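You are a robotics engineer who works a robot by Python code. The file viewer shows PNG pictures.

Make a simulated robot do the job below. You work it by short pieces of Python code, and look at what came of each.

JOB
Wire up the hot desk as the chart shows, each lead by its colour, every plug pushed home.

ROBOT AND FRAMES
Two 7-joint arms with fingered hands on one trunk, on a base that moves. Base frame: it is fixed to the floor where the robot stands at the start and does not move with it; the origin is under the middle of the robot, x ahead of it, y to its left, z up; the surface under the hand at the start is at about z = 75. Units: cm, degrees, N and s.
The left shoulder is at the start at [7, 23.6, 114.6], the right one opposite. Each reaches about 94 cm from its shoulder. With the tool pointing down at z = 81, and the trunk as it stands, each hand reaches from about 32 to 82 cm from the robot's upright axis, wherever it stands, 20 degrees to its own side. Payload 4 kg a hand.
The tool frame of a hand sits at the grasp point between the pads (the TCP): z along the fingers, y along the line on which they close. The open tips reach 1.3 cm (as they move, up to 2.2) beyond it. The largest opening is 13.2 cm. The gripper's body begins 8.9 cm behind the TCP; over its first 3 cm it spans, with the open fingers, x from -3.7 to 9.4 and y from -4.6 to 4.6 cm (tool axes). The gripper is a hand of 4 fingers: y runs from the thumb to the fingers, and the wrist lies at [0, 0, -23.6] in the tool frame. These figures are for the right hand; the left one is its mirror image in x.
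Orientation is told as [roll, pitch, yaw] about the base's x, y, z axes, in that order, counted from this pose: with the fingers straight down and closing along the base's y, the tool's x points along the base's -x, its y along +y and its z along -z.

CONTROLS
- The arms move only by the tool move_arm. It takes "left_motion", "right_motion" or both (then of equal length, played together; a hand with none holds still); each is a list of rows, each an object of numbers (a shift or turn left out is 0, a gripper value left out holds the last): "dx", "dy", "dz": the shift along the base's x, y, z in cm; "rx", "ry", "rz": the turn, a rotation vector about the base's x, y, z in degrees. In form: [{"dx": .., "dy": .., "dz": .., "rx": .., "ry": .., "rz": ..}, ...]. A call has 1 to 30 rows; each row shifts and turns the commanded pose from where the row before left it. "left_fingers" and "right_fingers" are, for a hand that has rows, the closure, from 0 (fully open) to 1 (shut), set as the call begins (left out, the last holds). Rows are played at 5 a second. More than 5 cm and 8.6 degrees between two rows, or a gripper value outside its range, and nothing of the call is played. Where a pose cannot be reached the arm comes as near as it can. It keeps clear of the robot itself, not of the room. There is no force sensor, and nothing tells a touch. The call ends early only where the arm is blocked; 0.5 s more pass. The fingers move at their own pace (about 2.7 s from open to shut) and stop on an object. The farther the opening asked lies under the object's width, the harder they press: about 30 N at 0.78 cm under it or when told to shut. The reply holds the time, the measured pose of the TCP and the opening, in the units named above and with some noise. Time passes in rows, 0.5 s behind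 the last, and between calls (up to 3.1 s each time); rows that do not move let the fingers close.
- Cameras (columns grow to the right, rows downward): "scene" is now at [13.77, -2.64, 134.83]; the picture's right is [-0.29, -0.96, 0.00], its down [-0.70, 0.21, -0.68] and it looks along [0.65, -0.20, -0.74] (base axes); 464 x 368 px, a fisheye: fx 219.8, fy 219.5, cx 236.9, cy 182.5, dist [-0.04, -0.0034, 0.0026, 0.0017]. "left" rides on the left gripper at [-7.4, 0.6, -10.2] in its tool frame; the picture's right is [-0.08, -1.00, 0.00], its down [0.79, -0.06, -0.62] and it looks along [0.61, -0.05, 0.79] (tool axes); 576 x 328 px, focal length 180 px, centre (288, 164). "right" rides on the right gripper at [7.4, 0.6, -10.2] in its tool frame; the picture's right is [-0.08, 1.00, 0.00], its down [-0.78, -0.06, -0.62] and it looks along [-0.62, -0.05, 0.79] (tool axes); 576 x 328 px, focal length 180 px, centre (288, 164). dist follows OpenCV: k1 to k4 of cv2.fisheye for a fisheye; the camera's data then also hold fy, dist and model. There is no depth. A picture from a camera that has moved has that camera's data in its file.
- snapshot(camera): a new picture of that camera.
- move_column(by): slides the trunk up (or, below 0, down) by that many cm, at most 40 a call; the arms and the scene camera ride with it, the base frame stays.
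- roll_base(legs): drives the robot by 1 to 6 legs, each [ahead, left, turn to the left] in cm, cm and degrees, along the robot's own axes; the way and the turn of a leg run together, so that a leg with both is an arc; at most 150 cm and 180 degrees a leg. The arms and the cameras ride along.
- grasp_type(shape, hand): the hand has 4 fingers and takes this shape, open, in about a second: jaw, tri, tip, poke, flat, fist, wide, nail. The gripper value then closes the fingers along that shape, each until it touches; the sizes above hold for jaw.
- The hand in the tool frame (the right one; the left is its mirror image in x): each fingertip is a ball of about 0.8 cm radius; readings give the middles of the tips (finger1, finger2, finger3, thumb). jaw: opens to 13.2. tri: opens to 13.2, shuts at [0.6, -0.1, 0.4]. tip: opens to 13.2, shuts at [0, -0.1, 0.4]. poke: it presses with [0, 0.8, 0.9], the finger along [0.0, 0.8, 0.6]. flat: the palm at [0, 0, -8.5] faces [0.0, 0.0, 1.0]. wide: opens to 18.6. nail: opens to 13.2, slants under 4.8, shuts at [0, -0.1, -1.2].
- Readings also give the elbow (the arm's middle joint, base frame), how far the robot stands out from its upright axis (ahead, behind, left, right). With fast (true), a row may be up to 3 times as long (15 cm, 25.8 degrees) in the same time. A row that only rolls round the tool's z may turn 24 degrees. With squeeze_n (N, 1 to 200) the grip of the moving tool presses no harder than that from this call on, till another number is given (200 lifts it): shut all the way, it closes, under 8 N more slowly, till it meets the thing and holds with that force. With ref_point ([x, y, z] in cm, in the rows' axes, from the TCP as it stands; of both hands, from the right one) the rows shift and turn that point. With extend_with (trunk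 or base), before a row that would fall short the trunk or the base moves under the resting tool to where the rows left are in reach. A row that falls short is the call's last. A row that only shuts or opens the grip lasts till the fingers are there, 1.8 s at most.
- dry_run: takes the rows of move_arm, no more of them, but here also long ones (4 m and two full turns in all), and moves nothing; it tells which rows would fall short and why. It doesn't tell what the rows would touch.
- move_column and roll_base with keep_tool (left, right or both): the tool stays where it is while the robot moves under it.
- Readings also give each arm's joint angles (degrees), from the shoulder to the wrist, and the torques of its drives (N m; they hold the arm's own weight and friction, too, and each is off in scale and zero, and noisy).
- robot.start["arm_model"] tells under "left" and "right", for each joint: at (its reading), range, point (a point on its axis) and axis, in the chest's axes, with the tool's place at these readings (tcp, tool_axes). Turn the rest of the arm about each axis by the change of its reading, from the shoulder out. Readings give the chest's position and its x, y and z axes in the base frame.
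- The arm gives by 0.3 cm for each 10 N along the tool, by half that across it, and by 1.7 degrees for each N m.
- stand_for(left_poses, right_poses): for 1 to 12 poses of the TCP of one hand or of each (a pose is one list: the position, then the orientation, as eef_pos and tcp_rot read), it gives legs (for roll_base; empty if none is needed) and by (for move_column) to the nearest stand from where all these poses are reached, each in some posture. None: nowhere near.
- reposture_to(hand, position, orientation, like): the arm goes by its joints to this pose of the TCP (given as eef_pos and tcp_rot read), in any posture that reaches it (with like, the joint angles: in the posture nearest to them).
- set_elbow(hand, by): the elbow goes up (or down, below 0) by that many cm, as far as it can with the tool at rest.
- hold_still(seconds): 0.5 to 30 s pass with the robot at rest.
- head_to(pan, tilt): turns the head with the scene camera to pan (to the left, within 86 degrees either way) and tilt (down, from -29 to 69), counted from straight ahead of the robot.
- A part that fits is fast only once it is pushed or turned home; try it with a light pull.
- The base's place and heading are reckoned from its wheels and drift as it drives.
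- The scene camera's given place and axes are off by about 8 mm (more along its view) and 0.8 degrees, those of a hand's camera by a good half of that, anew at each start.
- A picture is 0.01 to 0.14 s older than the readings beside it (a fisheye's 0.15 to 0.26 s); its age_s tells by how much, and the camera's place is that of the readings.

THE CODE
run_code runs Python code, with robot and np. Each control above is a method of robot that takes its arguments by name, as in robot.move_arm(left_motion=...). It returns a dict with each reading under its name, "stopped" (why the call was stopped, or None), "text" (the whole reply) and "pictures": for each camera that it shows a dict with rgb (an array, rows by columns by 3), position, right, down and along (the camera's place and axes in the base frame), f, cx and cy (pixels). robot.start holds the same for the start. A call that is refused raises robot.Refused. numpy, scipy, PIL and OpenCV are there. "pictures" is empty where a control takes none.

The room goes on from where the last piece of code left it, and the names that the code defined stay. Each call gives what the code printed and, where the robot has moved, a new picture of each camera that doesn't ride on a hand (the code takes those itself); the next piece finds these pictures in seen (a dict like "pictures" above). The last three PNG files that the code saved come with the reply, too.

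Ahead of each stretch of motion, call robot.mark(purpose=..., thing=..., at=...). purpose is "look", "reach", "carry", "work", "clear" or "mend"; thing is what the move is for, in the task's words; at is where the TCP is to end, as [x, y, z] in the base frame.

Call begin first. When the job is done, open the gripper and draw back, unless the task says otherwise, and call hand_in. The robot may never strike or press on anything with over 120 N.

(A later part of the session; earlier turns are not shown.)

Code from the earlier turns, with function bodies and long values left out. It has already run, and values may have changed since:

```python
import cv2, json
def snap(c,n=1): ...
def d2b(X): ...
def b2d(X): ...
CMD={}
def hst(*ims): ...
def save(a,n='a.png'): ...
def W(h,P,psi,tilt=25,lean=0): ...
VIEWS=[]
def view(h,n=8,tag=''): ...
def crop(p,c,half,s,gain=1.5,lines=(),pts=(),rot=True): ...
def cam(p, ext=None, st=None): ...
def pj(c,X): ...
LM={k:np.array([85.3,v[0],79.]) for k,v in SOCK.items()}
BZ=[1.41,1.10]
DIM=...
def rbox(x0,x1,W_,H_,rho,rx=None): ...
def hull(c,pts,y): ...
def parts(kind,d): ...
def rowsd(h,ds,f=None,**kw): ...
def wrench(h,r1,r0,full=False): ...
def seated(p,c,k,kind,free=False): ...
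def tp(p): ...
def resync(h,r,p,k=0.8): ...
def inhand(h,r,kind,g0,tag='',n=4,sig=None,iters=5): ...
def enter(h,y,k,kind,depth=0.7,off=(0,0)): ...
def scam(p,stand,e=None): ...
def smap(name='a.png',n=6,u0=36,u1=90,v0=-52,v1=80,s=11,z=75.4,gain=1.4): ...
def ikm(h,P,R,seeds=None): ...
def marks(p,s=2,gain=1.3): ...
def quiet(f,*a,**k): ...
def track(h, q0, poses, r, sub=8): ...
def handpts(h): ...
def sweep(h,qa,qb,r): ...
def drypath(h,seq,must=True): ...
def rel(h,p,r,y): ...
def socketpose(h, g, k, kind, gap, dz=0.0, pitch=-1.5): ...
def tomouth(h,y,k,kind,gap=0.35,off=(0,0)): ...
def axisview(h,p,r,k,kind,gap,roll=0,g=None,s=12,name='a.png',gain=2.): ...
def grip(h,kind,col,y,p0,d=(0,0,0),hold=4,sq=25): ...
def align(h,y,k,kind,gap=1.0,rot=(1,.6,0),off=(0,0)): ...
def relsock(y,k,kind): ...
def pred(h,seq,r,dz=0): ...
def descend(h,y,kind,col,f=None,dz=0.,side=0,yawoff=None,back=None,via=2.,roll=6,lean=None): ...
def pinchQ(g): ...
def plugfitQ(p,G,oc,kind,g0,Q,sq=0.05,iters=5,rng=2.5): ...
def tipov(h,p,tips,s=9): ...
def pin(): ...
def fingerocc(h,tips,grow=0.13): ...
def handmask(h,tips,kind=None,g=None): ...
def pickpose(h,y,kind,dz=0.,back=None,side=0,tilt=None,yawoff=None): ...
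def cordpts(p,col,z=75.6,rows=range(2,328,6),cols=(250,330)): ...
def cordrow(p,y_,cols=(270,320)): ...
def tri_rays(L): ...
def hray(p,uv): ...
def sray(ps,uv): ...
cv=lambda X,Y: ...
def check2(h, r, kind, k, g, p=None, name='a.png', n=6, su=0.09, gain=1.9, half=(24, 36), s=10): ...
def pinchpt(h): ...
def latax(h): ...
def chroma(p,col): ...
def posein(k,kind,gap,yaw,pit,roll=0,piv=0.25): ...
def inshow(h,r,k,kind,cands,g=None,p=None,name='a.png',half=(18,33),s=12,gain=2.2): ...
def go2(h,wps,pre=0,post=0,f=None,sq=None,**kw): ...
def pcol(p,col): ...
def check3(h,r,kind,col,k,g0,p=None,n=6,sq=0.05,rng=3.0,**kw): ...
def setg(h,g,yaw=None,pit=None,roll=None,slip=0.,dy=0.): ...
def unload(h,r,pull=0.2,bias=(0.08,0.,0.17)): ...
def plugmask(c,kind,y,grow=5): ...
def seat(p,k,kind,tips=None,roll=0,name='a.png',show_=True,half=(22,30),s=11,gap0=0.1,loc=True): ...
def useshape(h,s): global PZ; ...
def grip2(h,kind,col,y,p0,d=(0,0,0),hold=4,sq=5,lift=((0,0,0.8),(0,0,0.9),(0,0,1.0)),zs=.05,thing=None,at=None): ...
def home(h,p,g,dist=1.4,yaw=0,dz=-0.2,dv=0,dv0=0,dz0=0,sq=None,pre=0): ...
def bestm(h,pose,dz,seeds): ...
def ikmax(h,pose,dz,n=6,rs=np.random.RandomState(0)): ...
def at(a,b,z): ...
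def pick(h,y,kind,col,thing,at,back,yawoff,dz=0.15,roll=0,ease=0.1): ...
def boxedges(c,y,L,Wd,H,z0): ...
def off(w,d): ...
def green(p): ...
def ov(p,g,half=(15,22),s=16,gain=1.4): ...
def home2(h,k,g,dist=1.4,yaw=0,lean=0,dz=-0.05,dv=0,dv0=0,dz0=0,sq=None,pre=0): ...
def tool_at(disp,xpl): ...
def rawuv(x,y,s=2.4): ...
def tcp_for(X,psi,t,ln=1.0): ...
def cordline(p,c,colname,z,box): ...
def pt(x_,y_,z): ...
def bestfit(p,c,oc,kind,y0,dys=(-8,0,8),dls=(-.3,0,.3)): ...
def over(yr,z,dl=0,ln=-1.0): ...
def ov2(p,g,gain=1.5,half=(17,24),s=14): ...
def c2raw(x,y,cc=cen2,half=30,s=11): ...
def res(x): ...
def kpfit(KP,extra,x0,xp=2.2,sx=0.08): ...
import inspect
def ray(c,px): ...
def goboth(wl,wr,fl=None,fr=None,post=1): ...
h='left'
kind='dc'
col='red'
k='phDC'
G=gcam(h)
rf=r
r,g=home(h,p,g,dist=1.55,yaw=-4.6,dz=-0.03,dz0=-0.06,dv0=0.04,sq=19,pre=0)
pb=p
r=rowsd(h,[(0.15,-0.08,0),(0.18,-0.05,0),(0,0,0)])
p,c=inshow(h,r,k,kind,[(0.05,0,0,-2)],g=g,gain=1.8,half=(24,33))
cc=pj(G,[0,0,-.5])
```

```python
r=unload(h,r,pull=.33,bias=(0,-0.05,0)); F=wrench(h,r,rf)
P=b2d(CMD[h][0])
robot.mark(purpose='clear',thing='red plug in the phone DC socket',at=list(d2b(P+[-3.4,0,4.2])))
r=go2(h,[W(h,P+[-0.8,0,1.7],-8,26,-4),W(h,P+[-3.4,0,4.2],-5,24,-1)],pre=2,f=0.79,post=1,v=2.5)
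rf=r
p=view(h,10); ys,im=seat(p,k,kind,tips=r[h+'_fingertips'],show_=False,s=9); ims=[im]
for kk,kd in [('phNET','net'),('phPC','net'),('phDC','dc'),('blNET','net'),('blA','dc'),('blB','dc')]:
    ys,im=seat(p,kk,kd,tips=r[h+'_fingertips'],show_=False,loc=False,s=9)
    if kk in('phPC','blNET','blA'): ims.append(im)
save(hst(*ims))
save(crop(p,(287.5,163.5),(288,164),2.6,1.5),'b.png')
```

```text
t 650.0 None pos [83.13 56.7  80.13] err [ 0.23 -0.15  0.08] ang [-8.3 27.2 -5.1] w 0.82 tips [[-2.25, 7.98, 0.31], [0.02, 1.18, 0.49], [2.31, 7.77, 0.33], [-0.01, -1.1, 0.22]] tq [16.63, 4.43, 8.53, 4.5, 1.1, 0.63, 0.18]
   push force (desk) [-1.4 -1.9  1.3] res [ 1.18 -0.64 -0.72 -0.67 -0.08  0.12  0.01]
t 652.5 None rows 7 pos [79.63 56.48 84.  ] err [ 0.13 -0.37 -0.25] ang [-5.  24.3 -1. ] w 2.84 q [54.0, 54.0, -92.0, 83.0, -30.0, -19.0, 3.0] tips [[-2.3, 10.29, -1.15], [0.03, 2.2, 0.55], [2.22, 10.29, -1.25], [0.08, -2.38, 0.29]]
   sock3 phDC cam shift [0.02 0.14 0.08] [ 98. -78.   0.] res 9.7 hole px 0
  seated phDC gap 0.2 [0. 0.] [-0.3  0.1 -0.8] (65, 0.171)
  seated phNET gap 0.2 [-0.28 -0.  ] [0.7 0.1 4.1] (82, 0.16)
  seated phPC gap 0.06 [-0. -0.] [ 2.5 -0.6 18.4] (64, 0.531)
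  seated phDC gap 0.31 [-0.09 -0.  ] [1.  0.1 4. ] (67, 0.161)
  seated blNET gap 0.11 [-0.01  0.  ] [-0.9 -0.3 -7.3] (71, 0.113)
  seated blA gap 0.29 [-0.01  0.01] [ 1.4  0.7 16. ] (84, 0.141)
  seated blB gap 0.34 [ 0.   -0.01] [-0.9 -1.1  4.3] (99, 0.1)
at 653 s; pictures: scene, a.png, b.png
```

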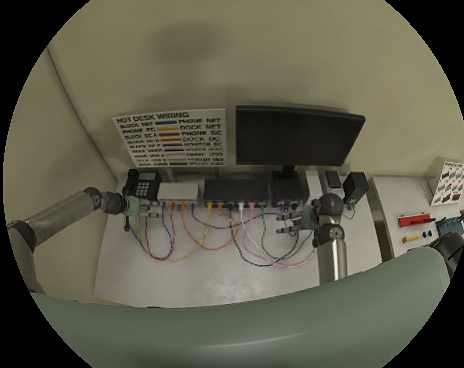

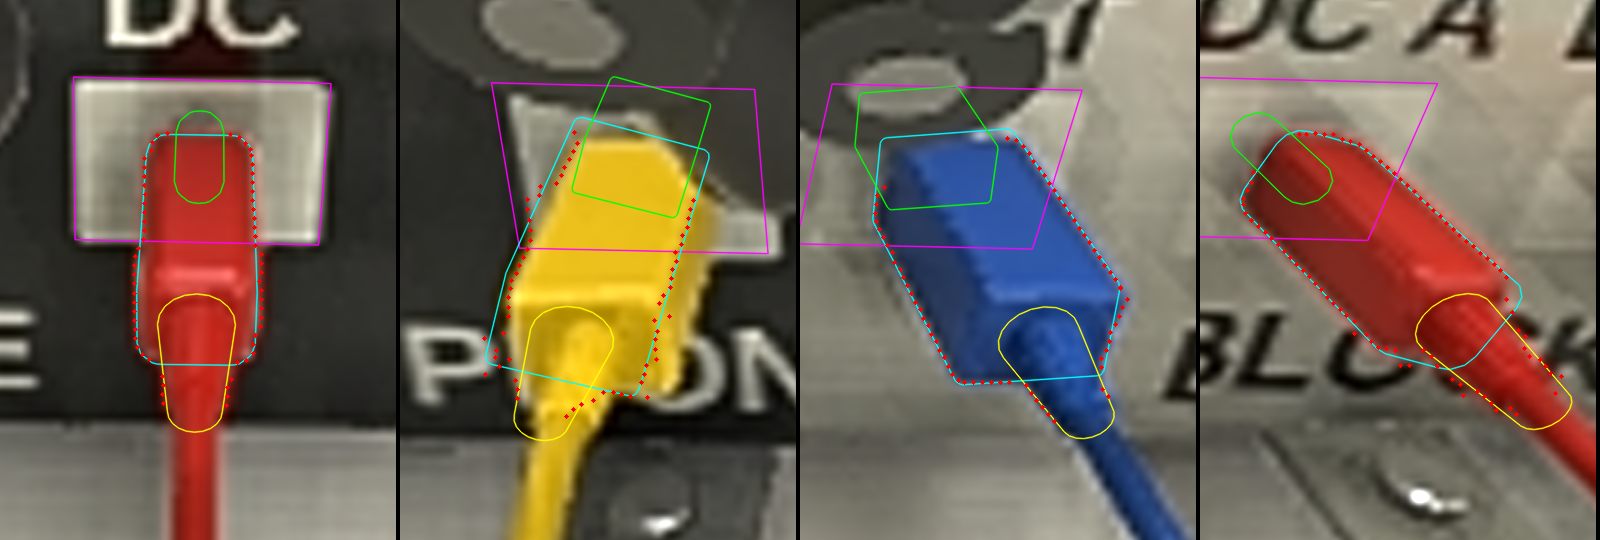

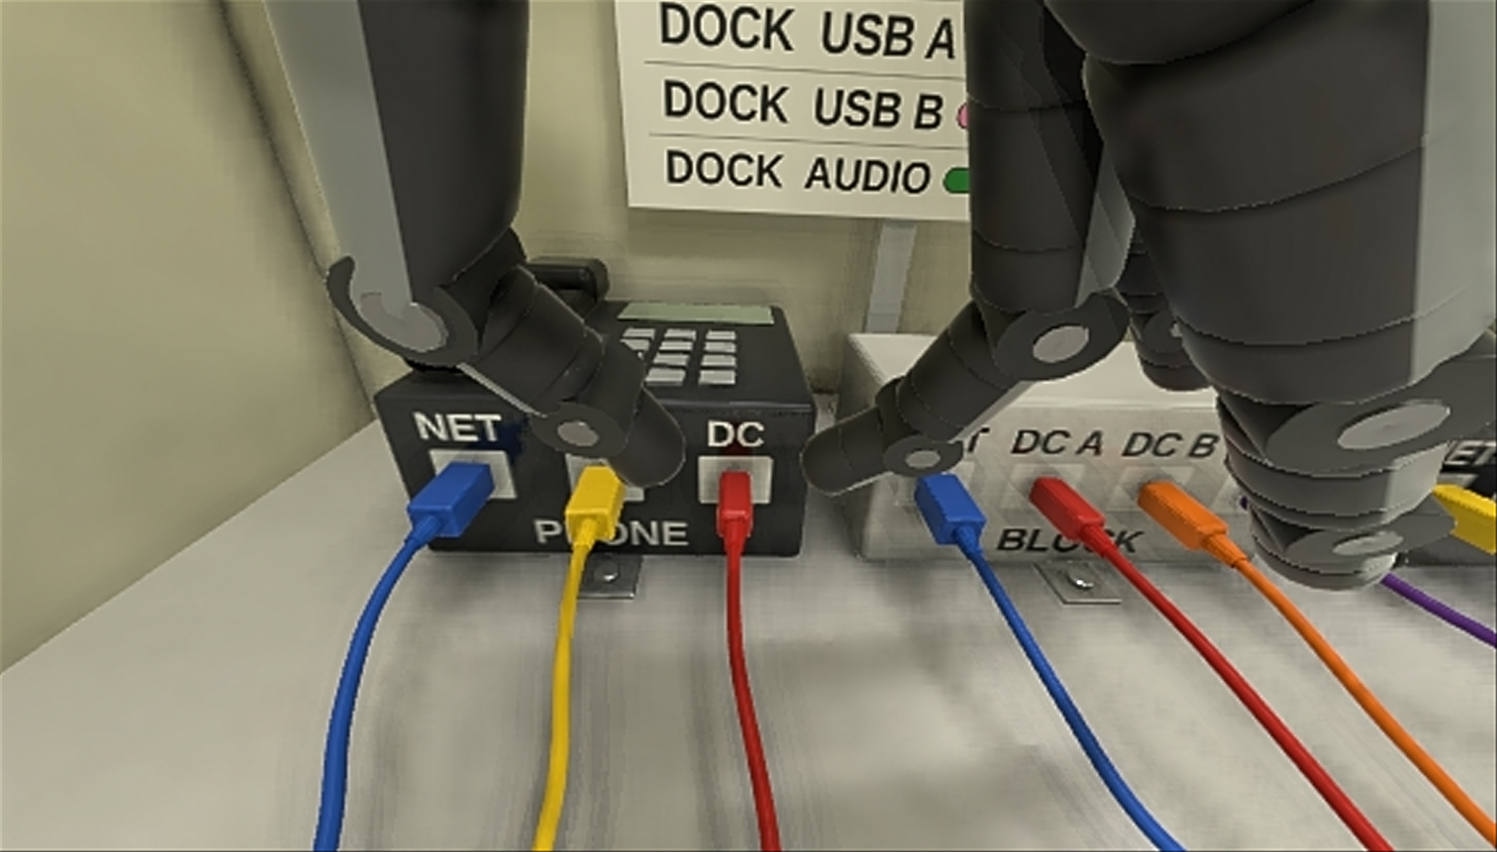

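```python
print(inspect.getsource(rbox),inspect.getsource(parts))
pn=p
cands=[v for v in VIEWS[-30:] if v['h']=='left']
for i,v in enumerate(cands): 
    c=cam(v); d=c[0]-LM['blA']; print(i,c[0].round(1),round(np.degrees(np.arccos(-d[0]/np.linalg.norm(d)))),round(np.linalg.norm(d),1),end=' | ')
ims=[]
for kk in ('blA','blB'):
    c=cam(pn); d=c[0]-LM[kk]; print(kk,np.degrees(np.arccos(-d[0]/np.linalg.norm(d))).round())
    ims.append(crop(pn,pj(c,LM[kk]-[.6,0,0]),(22,20),16,1.7))
save(hst(*ims))
pr=view('right',10); save(crop(pr,(287.5,163.5),(288,164),2.6,1.5),'b.png')
```

```text
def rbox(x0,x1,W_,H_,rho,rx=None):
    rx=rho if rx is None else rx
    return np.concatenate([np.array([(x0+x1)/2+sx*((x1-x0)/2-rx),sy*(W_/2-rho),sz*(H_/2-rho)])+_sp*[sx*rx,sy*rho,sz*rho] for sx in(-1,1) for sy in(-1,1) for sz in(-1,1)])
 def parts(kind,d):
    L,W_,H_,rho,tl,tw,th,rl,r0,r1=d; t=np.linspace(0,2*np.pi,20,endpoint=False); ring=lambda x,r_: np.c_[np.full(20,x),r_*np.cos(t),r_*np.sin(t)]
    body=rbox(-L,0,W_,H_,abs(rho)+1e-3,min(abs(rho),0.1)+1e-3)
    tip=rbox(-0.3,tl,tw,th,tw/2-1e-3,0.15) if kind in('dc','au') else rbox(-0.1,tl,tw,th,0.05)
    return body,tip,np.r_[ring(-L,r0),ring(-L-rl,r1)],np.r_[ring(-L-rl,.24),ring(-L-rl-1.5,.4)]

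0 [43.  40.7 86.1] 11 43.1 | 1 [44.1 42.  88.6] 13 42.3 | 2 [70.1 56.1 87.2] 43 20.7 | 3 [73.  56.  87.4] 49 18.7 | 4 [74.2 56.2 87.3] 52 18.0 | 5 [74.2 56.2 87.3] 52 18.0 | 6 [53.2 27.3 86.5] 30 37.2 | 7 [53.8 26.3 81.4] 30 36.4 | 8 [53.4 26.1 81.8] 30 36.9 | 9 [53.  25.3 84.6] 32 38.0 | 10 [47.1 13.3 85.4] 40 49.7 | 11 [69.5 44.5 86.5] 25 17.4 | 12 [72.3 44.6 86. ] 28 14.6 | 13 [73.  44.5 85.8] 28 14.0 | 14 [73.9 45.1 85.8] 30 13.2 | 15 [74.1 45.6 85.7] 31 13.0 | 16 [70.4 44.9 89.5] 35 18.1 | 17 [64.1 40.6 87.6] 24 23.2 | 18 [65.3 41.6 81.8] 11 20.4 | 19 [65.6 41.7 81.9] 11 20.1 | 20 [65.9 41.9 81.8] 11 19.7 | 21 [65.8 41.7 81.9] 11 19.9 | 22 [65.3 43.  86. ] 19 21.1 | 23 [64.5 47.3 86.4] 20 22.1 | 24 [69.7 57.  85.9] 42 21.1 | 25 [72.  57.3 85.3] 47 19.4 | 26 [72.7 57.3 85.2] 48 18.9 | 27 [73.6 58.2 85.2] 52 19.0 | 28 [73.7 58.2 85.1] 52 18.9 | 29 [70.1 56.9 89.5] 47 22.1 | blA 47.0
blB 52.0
at 653 s; pictures: a.png, b.png
```

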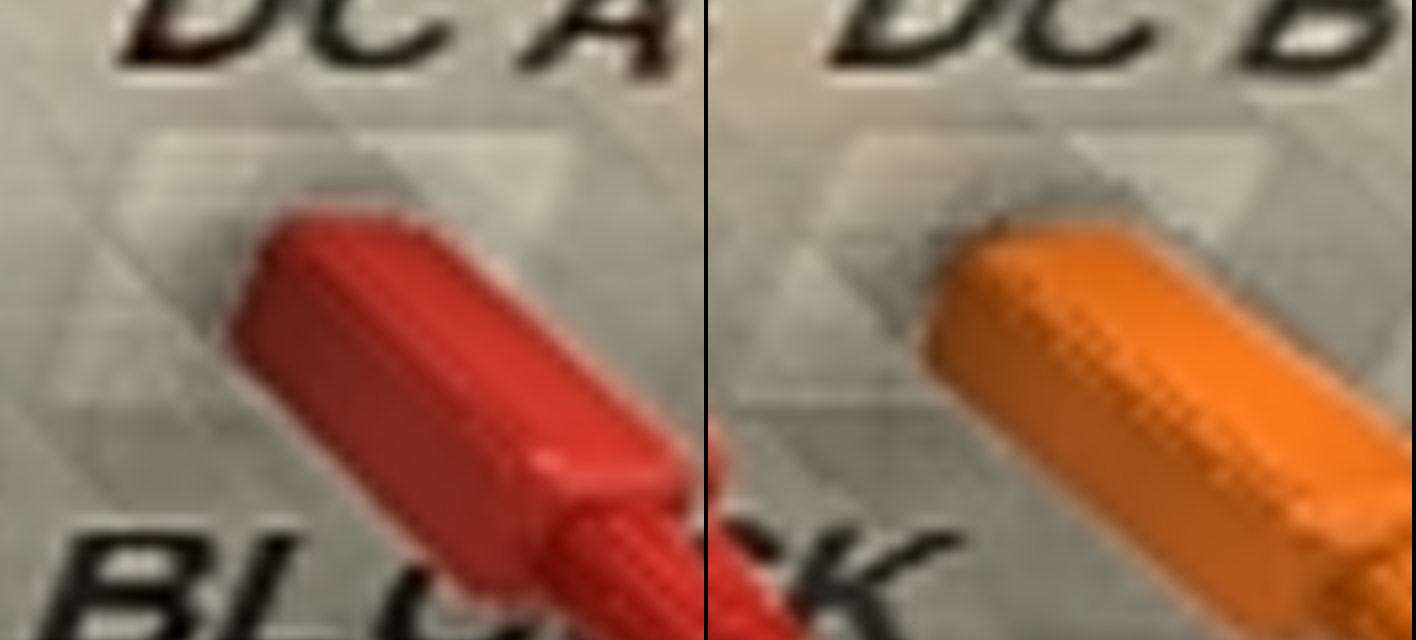

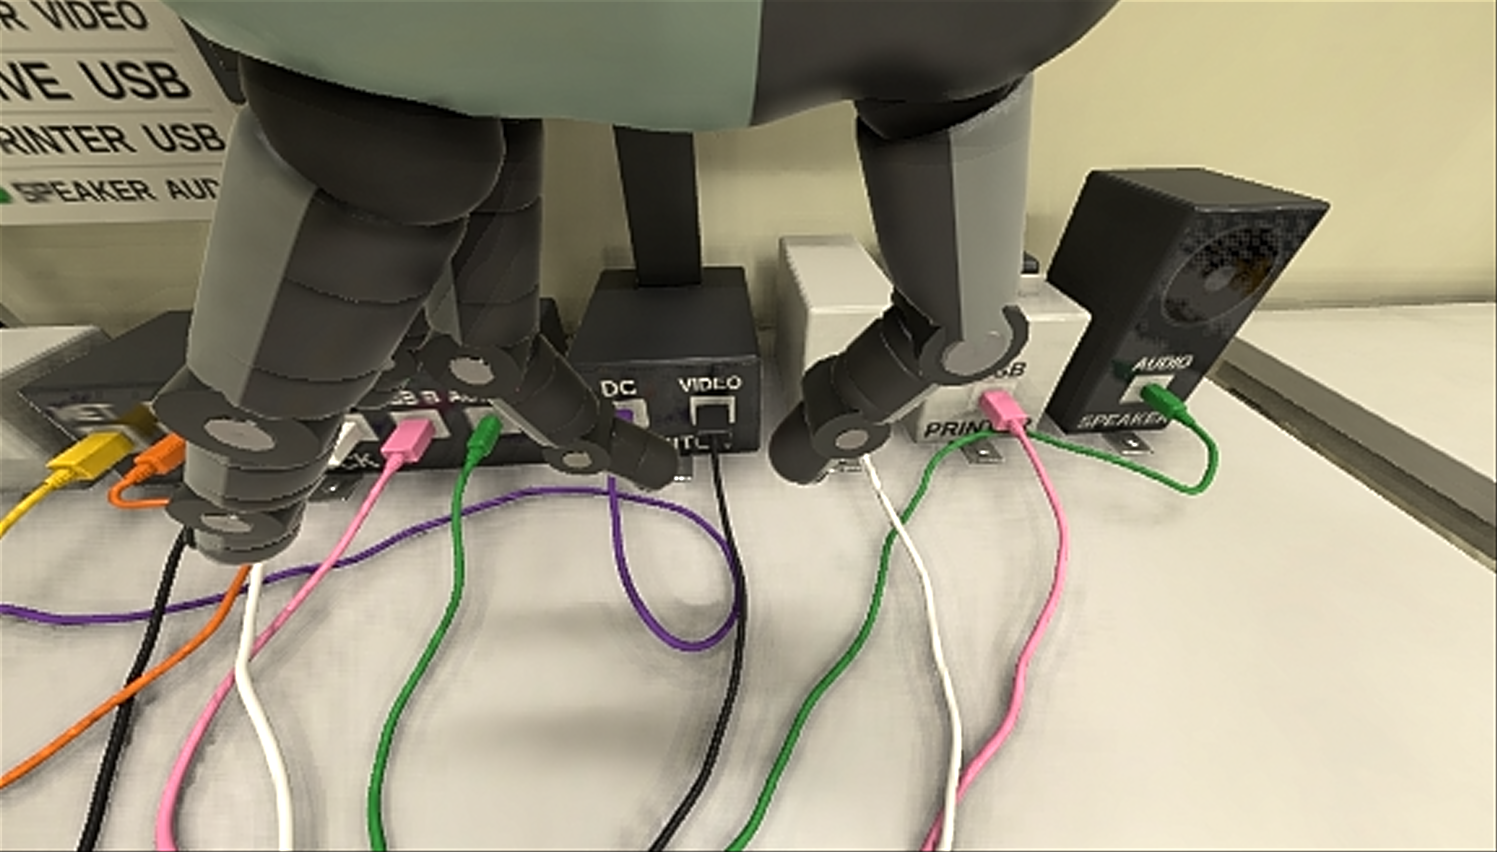

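```python
robot.mark(purpose='clear',thing='the wired desk',at=list(d2b([68,47,91])))
r=goboth([W('left',[68,47,91],-4,20,0)],[W('right',[68,-7,91.5],0,14,0)],fl=0.0,fr=0.0,post=4)
pl=view('left',12); pr=view('right',12)
save(crop(pl,(287.5,163.5-20),(288,120),2.8,1.5))
save(crop(pr,(287.5,163.5-20),(288,120),2.8,1.5),'b.png')
smap('c.png',u0=40,u1=96,v0=-52,v1=80,s=11)
```

```text
every row is in reach
left t 654.6 None [68.03 46.86 91.19] [-3.9 19.9 -0.2] 13.19 [54.0, 61.0, -91.0, 116.0, -45.0, -39.0, 24.0]
right t 654.6 None [68.08 -7.02 91.71] [-0.2 14.  -0.1] 13.16 [-25.0, -3.0, 7.0, 127.0, 3.0, -88.0, -92.0]
at 655 s; pictures: scene, a.png, b.png, c.png
```

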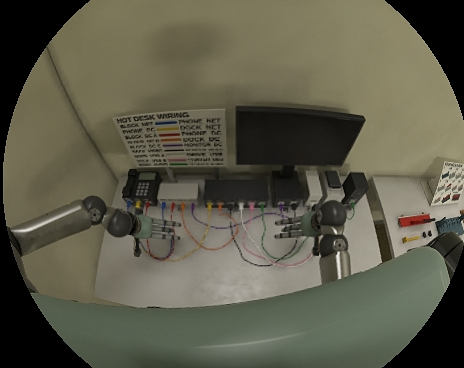

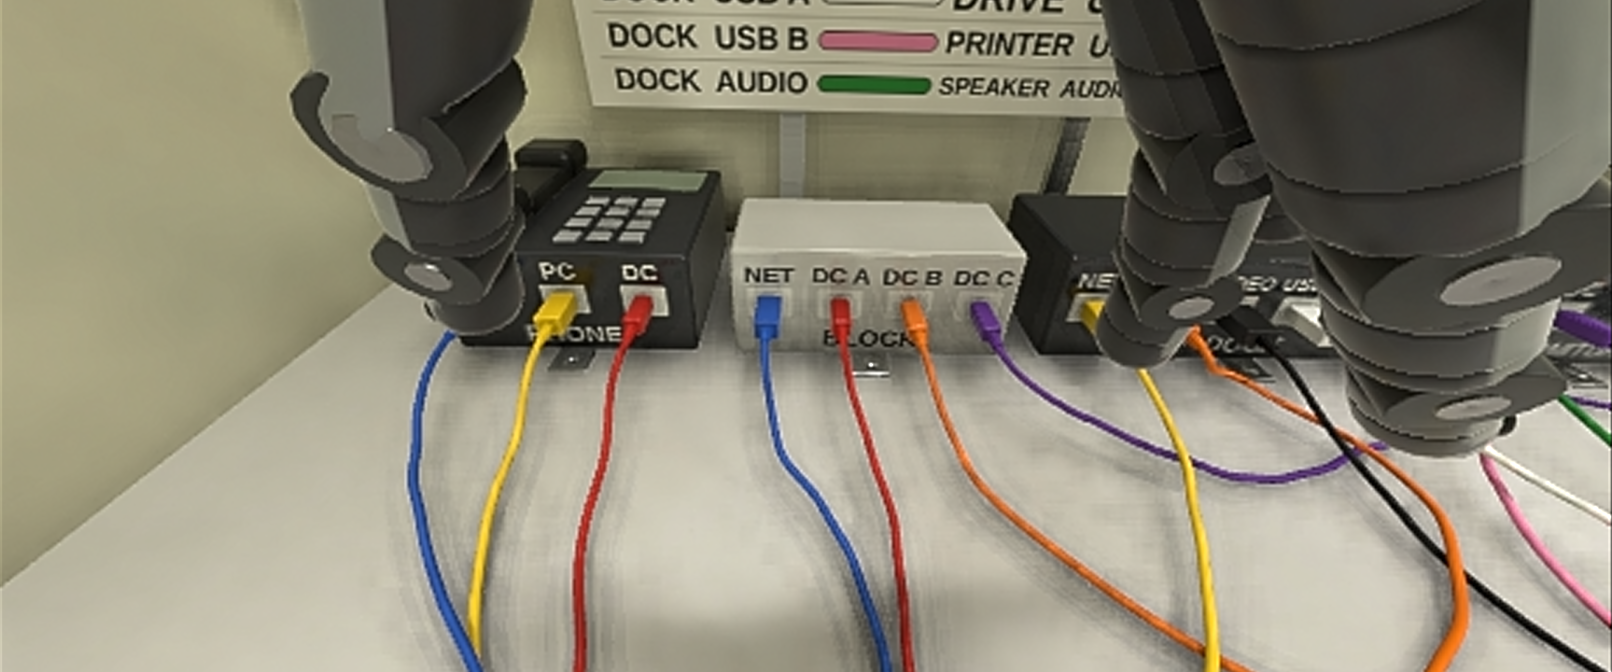

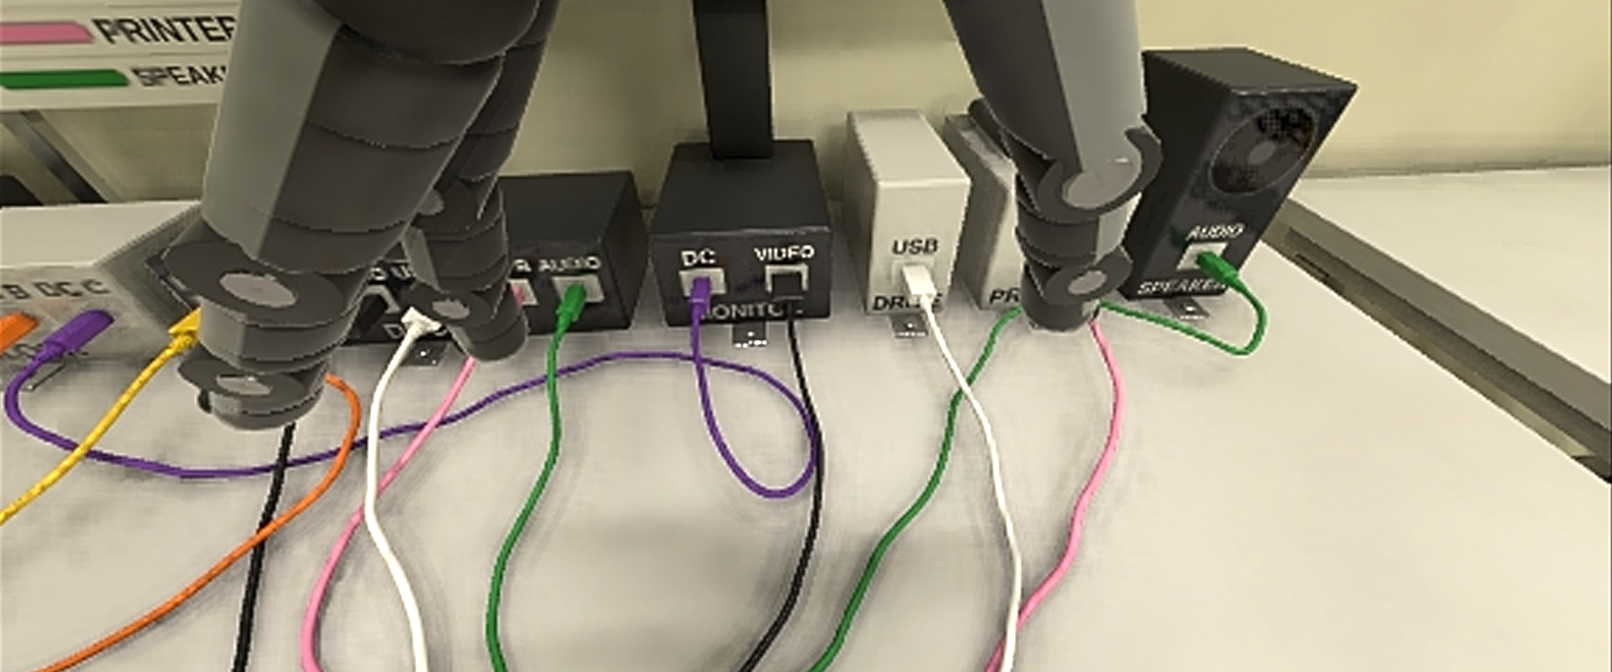

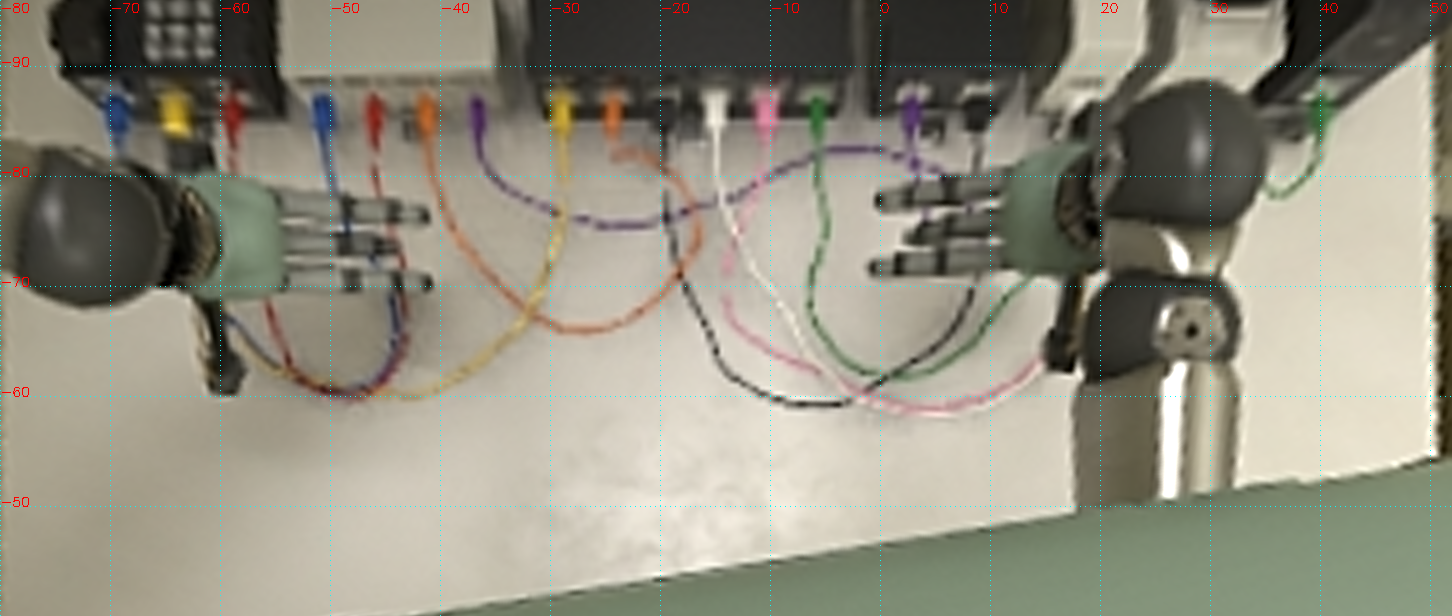

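```python
KIND=dict(phNET='net',phPC='net',phDC='dc',blNET='net',blA='dc',blB='dc',blC='dc',dkNET='net',dkDC='dc',dkVID='vid',dkA='usb',dkB='usb',dkAU='au',moDC='dc',moVID='vid',drive='usb',printer='usb',speaker='au')
print([kk for kk in KIND if kk not in LM], [kk for kk in LM if kk not in KIND])
rv=[v for v in VIEWS if v['h']=='right']
prev=rv[-2]; pw=rv[-3]
lv=[v for v in VIEWS if v['h']=='left']; pA=cands[16]
use=dict(phNET=pn,phPC=pl,phDC=pl,blNET=pl,blA=pl,blB=pl,blC=pl,dkNET=prev,dkDC=pw,dkVID=pw,dkA=pw,dkB=prev,dkAU=pr,moDC=pr,moVID=pr,drive=pr,printer=prev,speaker=pr)
ims=[]
for kk,kd in KIND.items():
    if kk not in LM: continue
    v=use[kk]; c=cam(v); yy=np.r_[LM[kk]-[.12,0,0],0,0,0]
    d=np.linalg.norm(c[0]-LM[kk]); hw=int(3.2*180/d*1.25); 
    hh=hull(c,parts(kd,DIM[kd])[0],yy)[0]; bz=pj(c,LM[kk]+np.array([[0,a*BZ[0],b*BZ[1]] for a,b in [(1,1),(-1,1),(-1,-1),(1,-1),(1,1)]]))
    im=crop(v,pj(c,LM[kk]-[1.2,0,0]),(hw,hw),8,1.7,[(np.vstack([hh,hh[:1]]),(0,255,255)),(bz,(255,0,255))])
    im=cv2.resize(np.asarray(im),(300,300),interpolation=cv2.INTER_AREA); cv2.putText(im,kk,(4,18),0,0.6,(255,255,0),2); ims.append(im)
save(np.vstack([np.hstack(ims[i:i+6]) for i in range(0,len(ims),6)]))
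ps=snap('scene',12); im=np.clip(ps['rgb'][98:175,105:235].astype(float)*1.4,0,255).astype(np.uint8); save(cv2.resize(im,None,fx=10,fy=10,interpolation=cv2.INTER_CUBIC),'b.png')
```

```text
[] ['cone', 'spBR', 'spBL', 'prBL', 'prBR', 'prbFL', 'prbFR', 'spbFL', 'spbFR']
at 655 s; pictures: a.png, b.png
```

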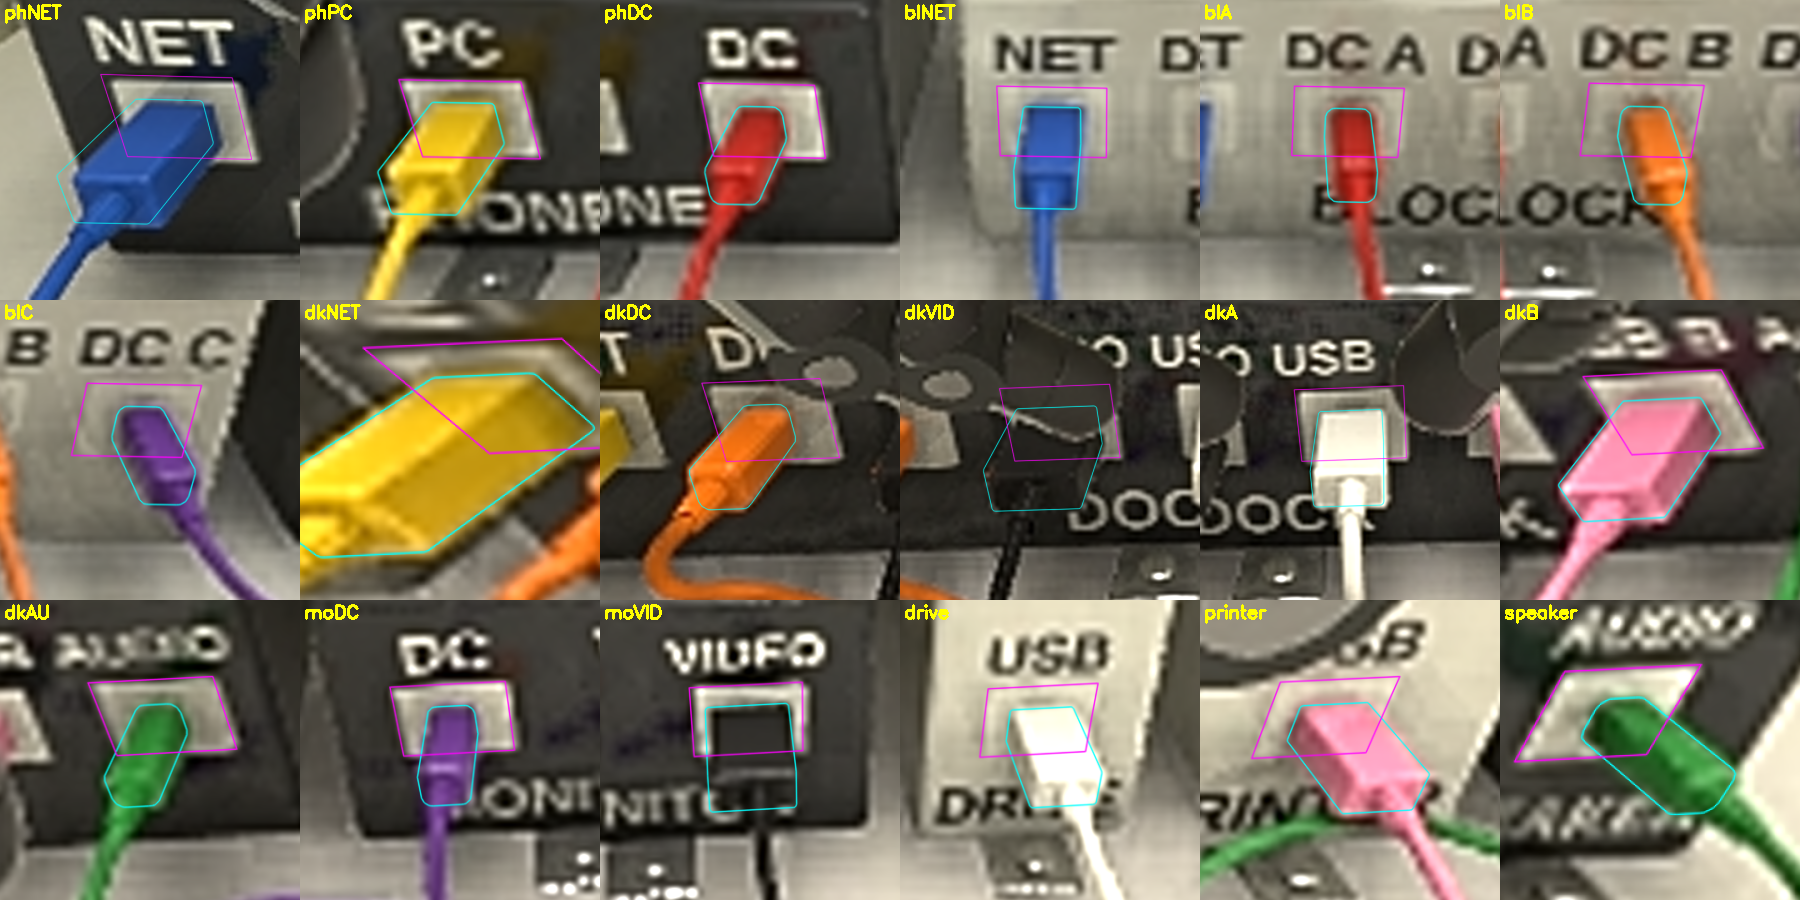

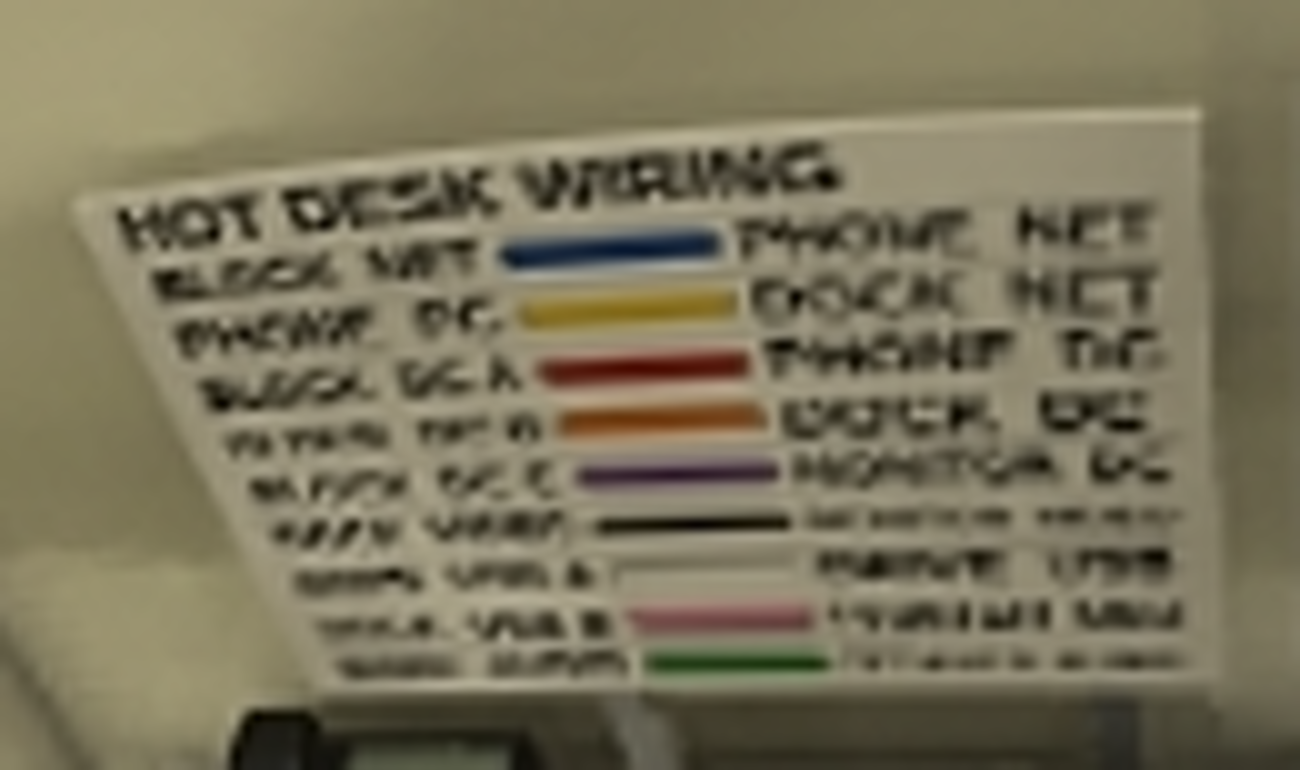

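Request:
hand_in()

```text
Handed in.
```

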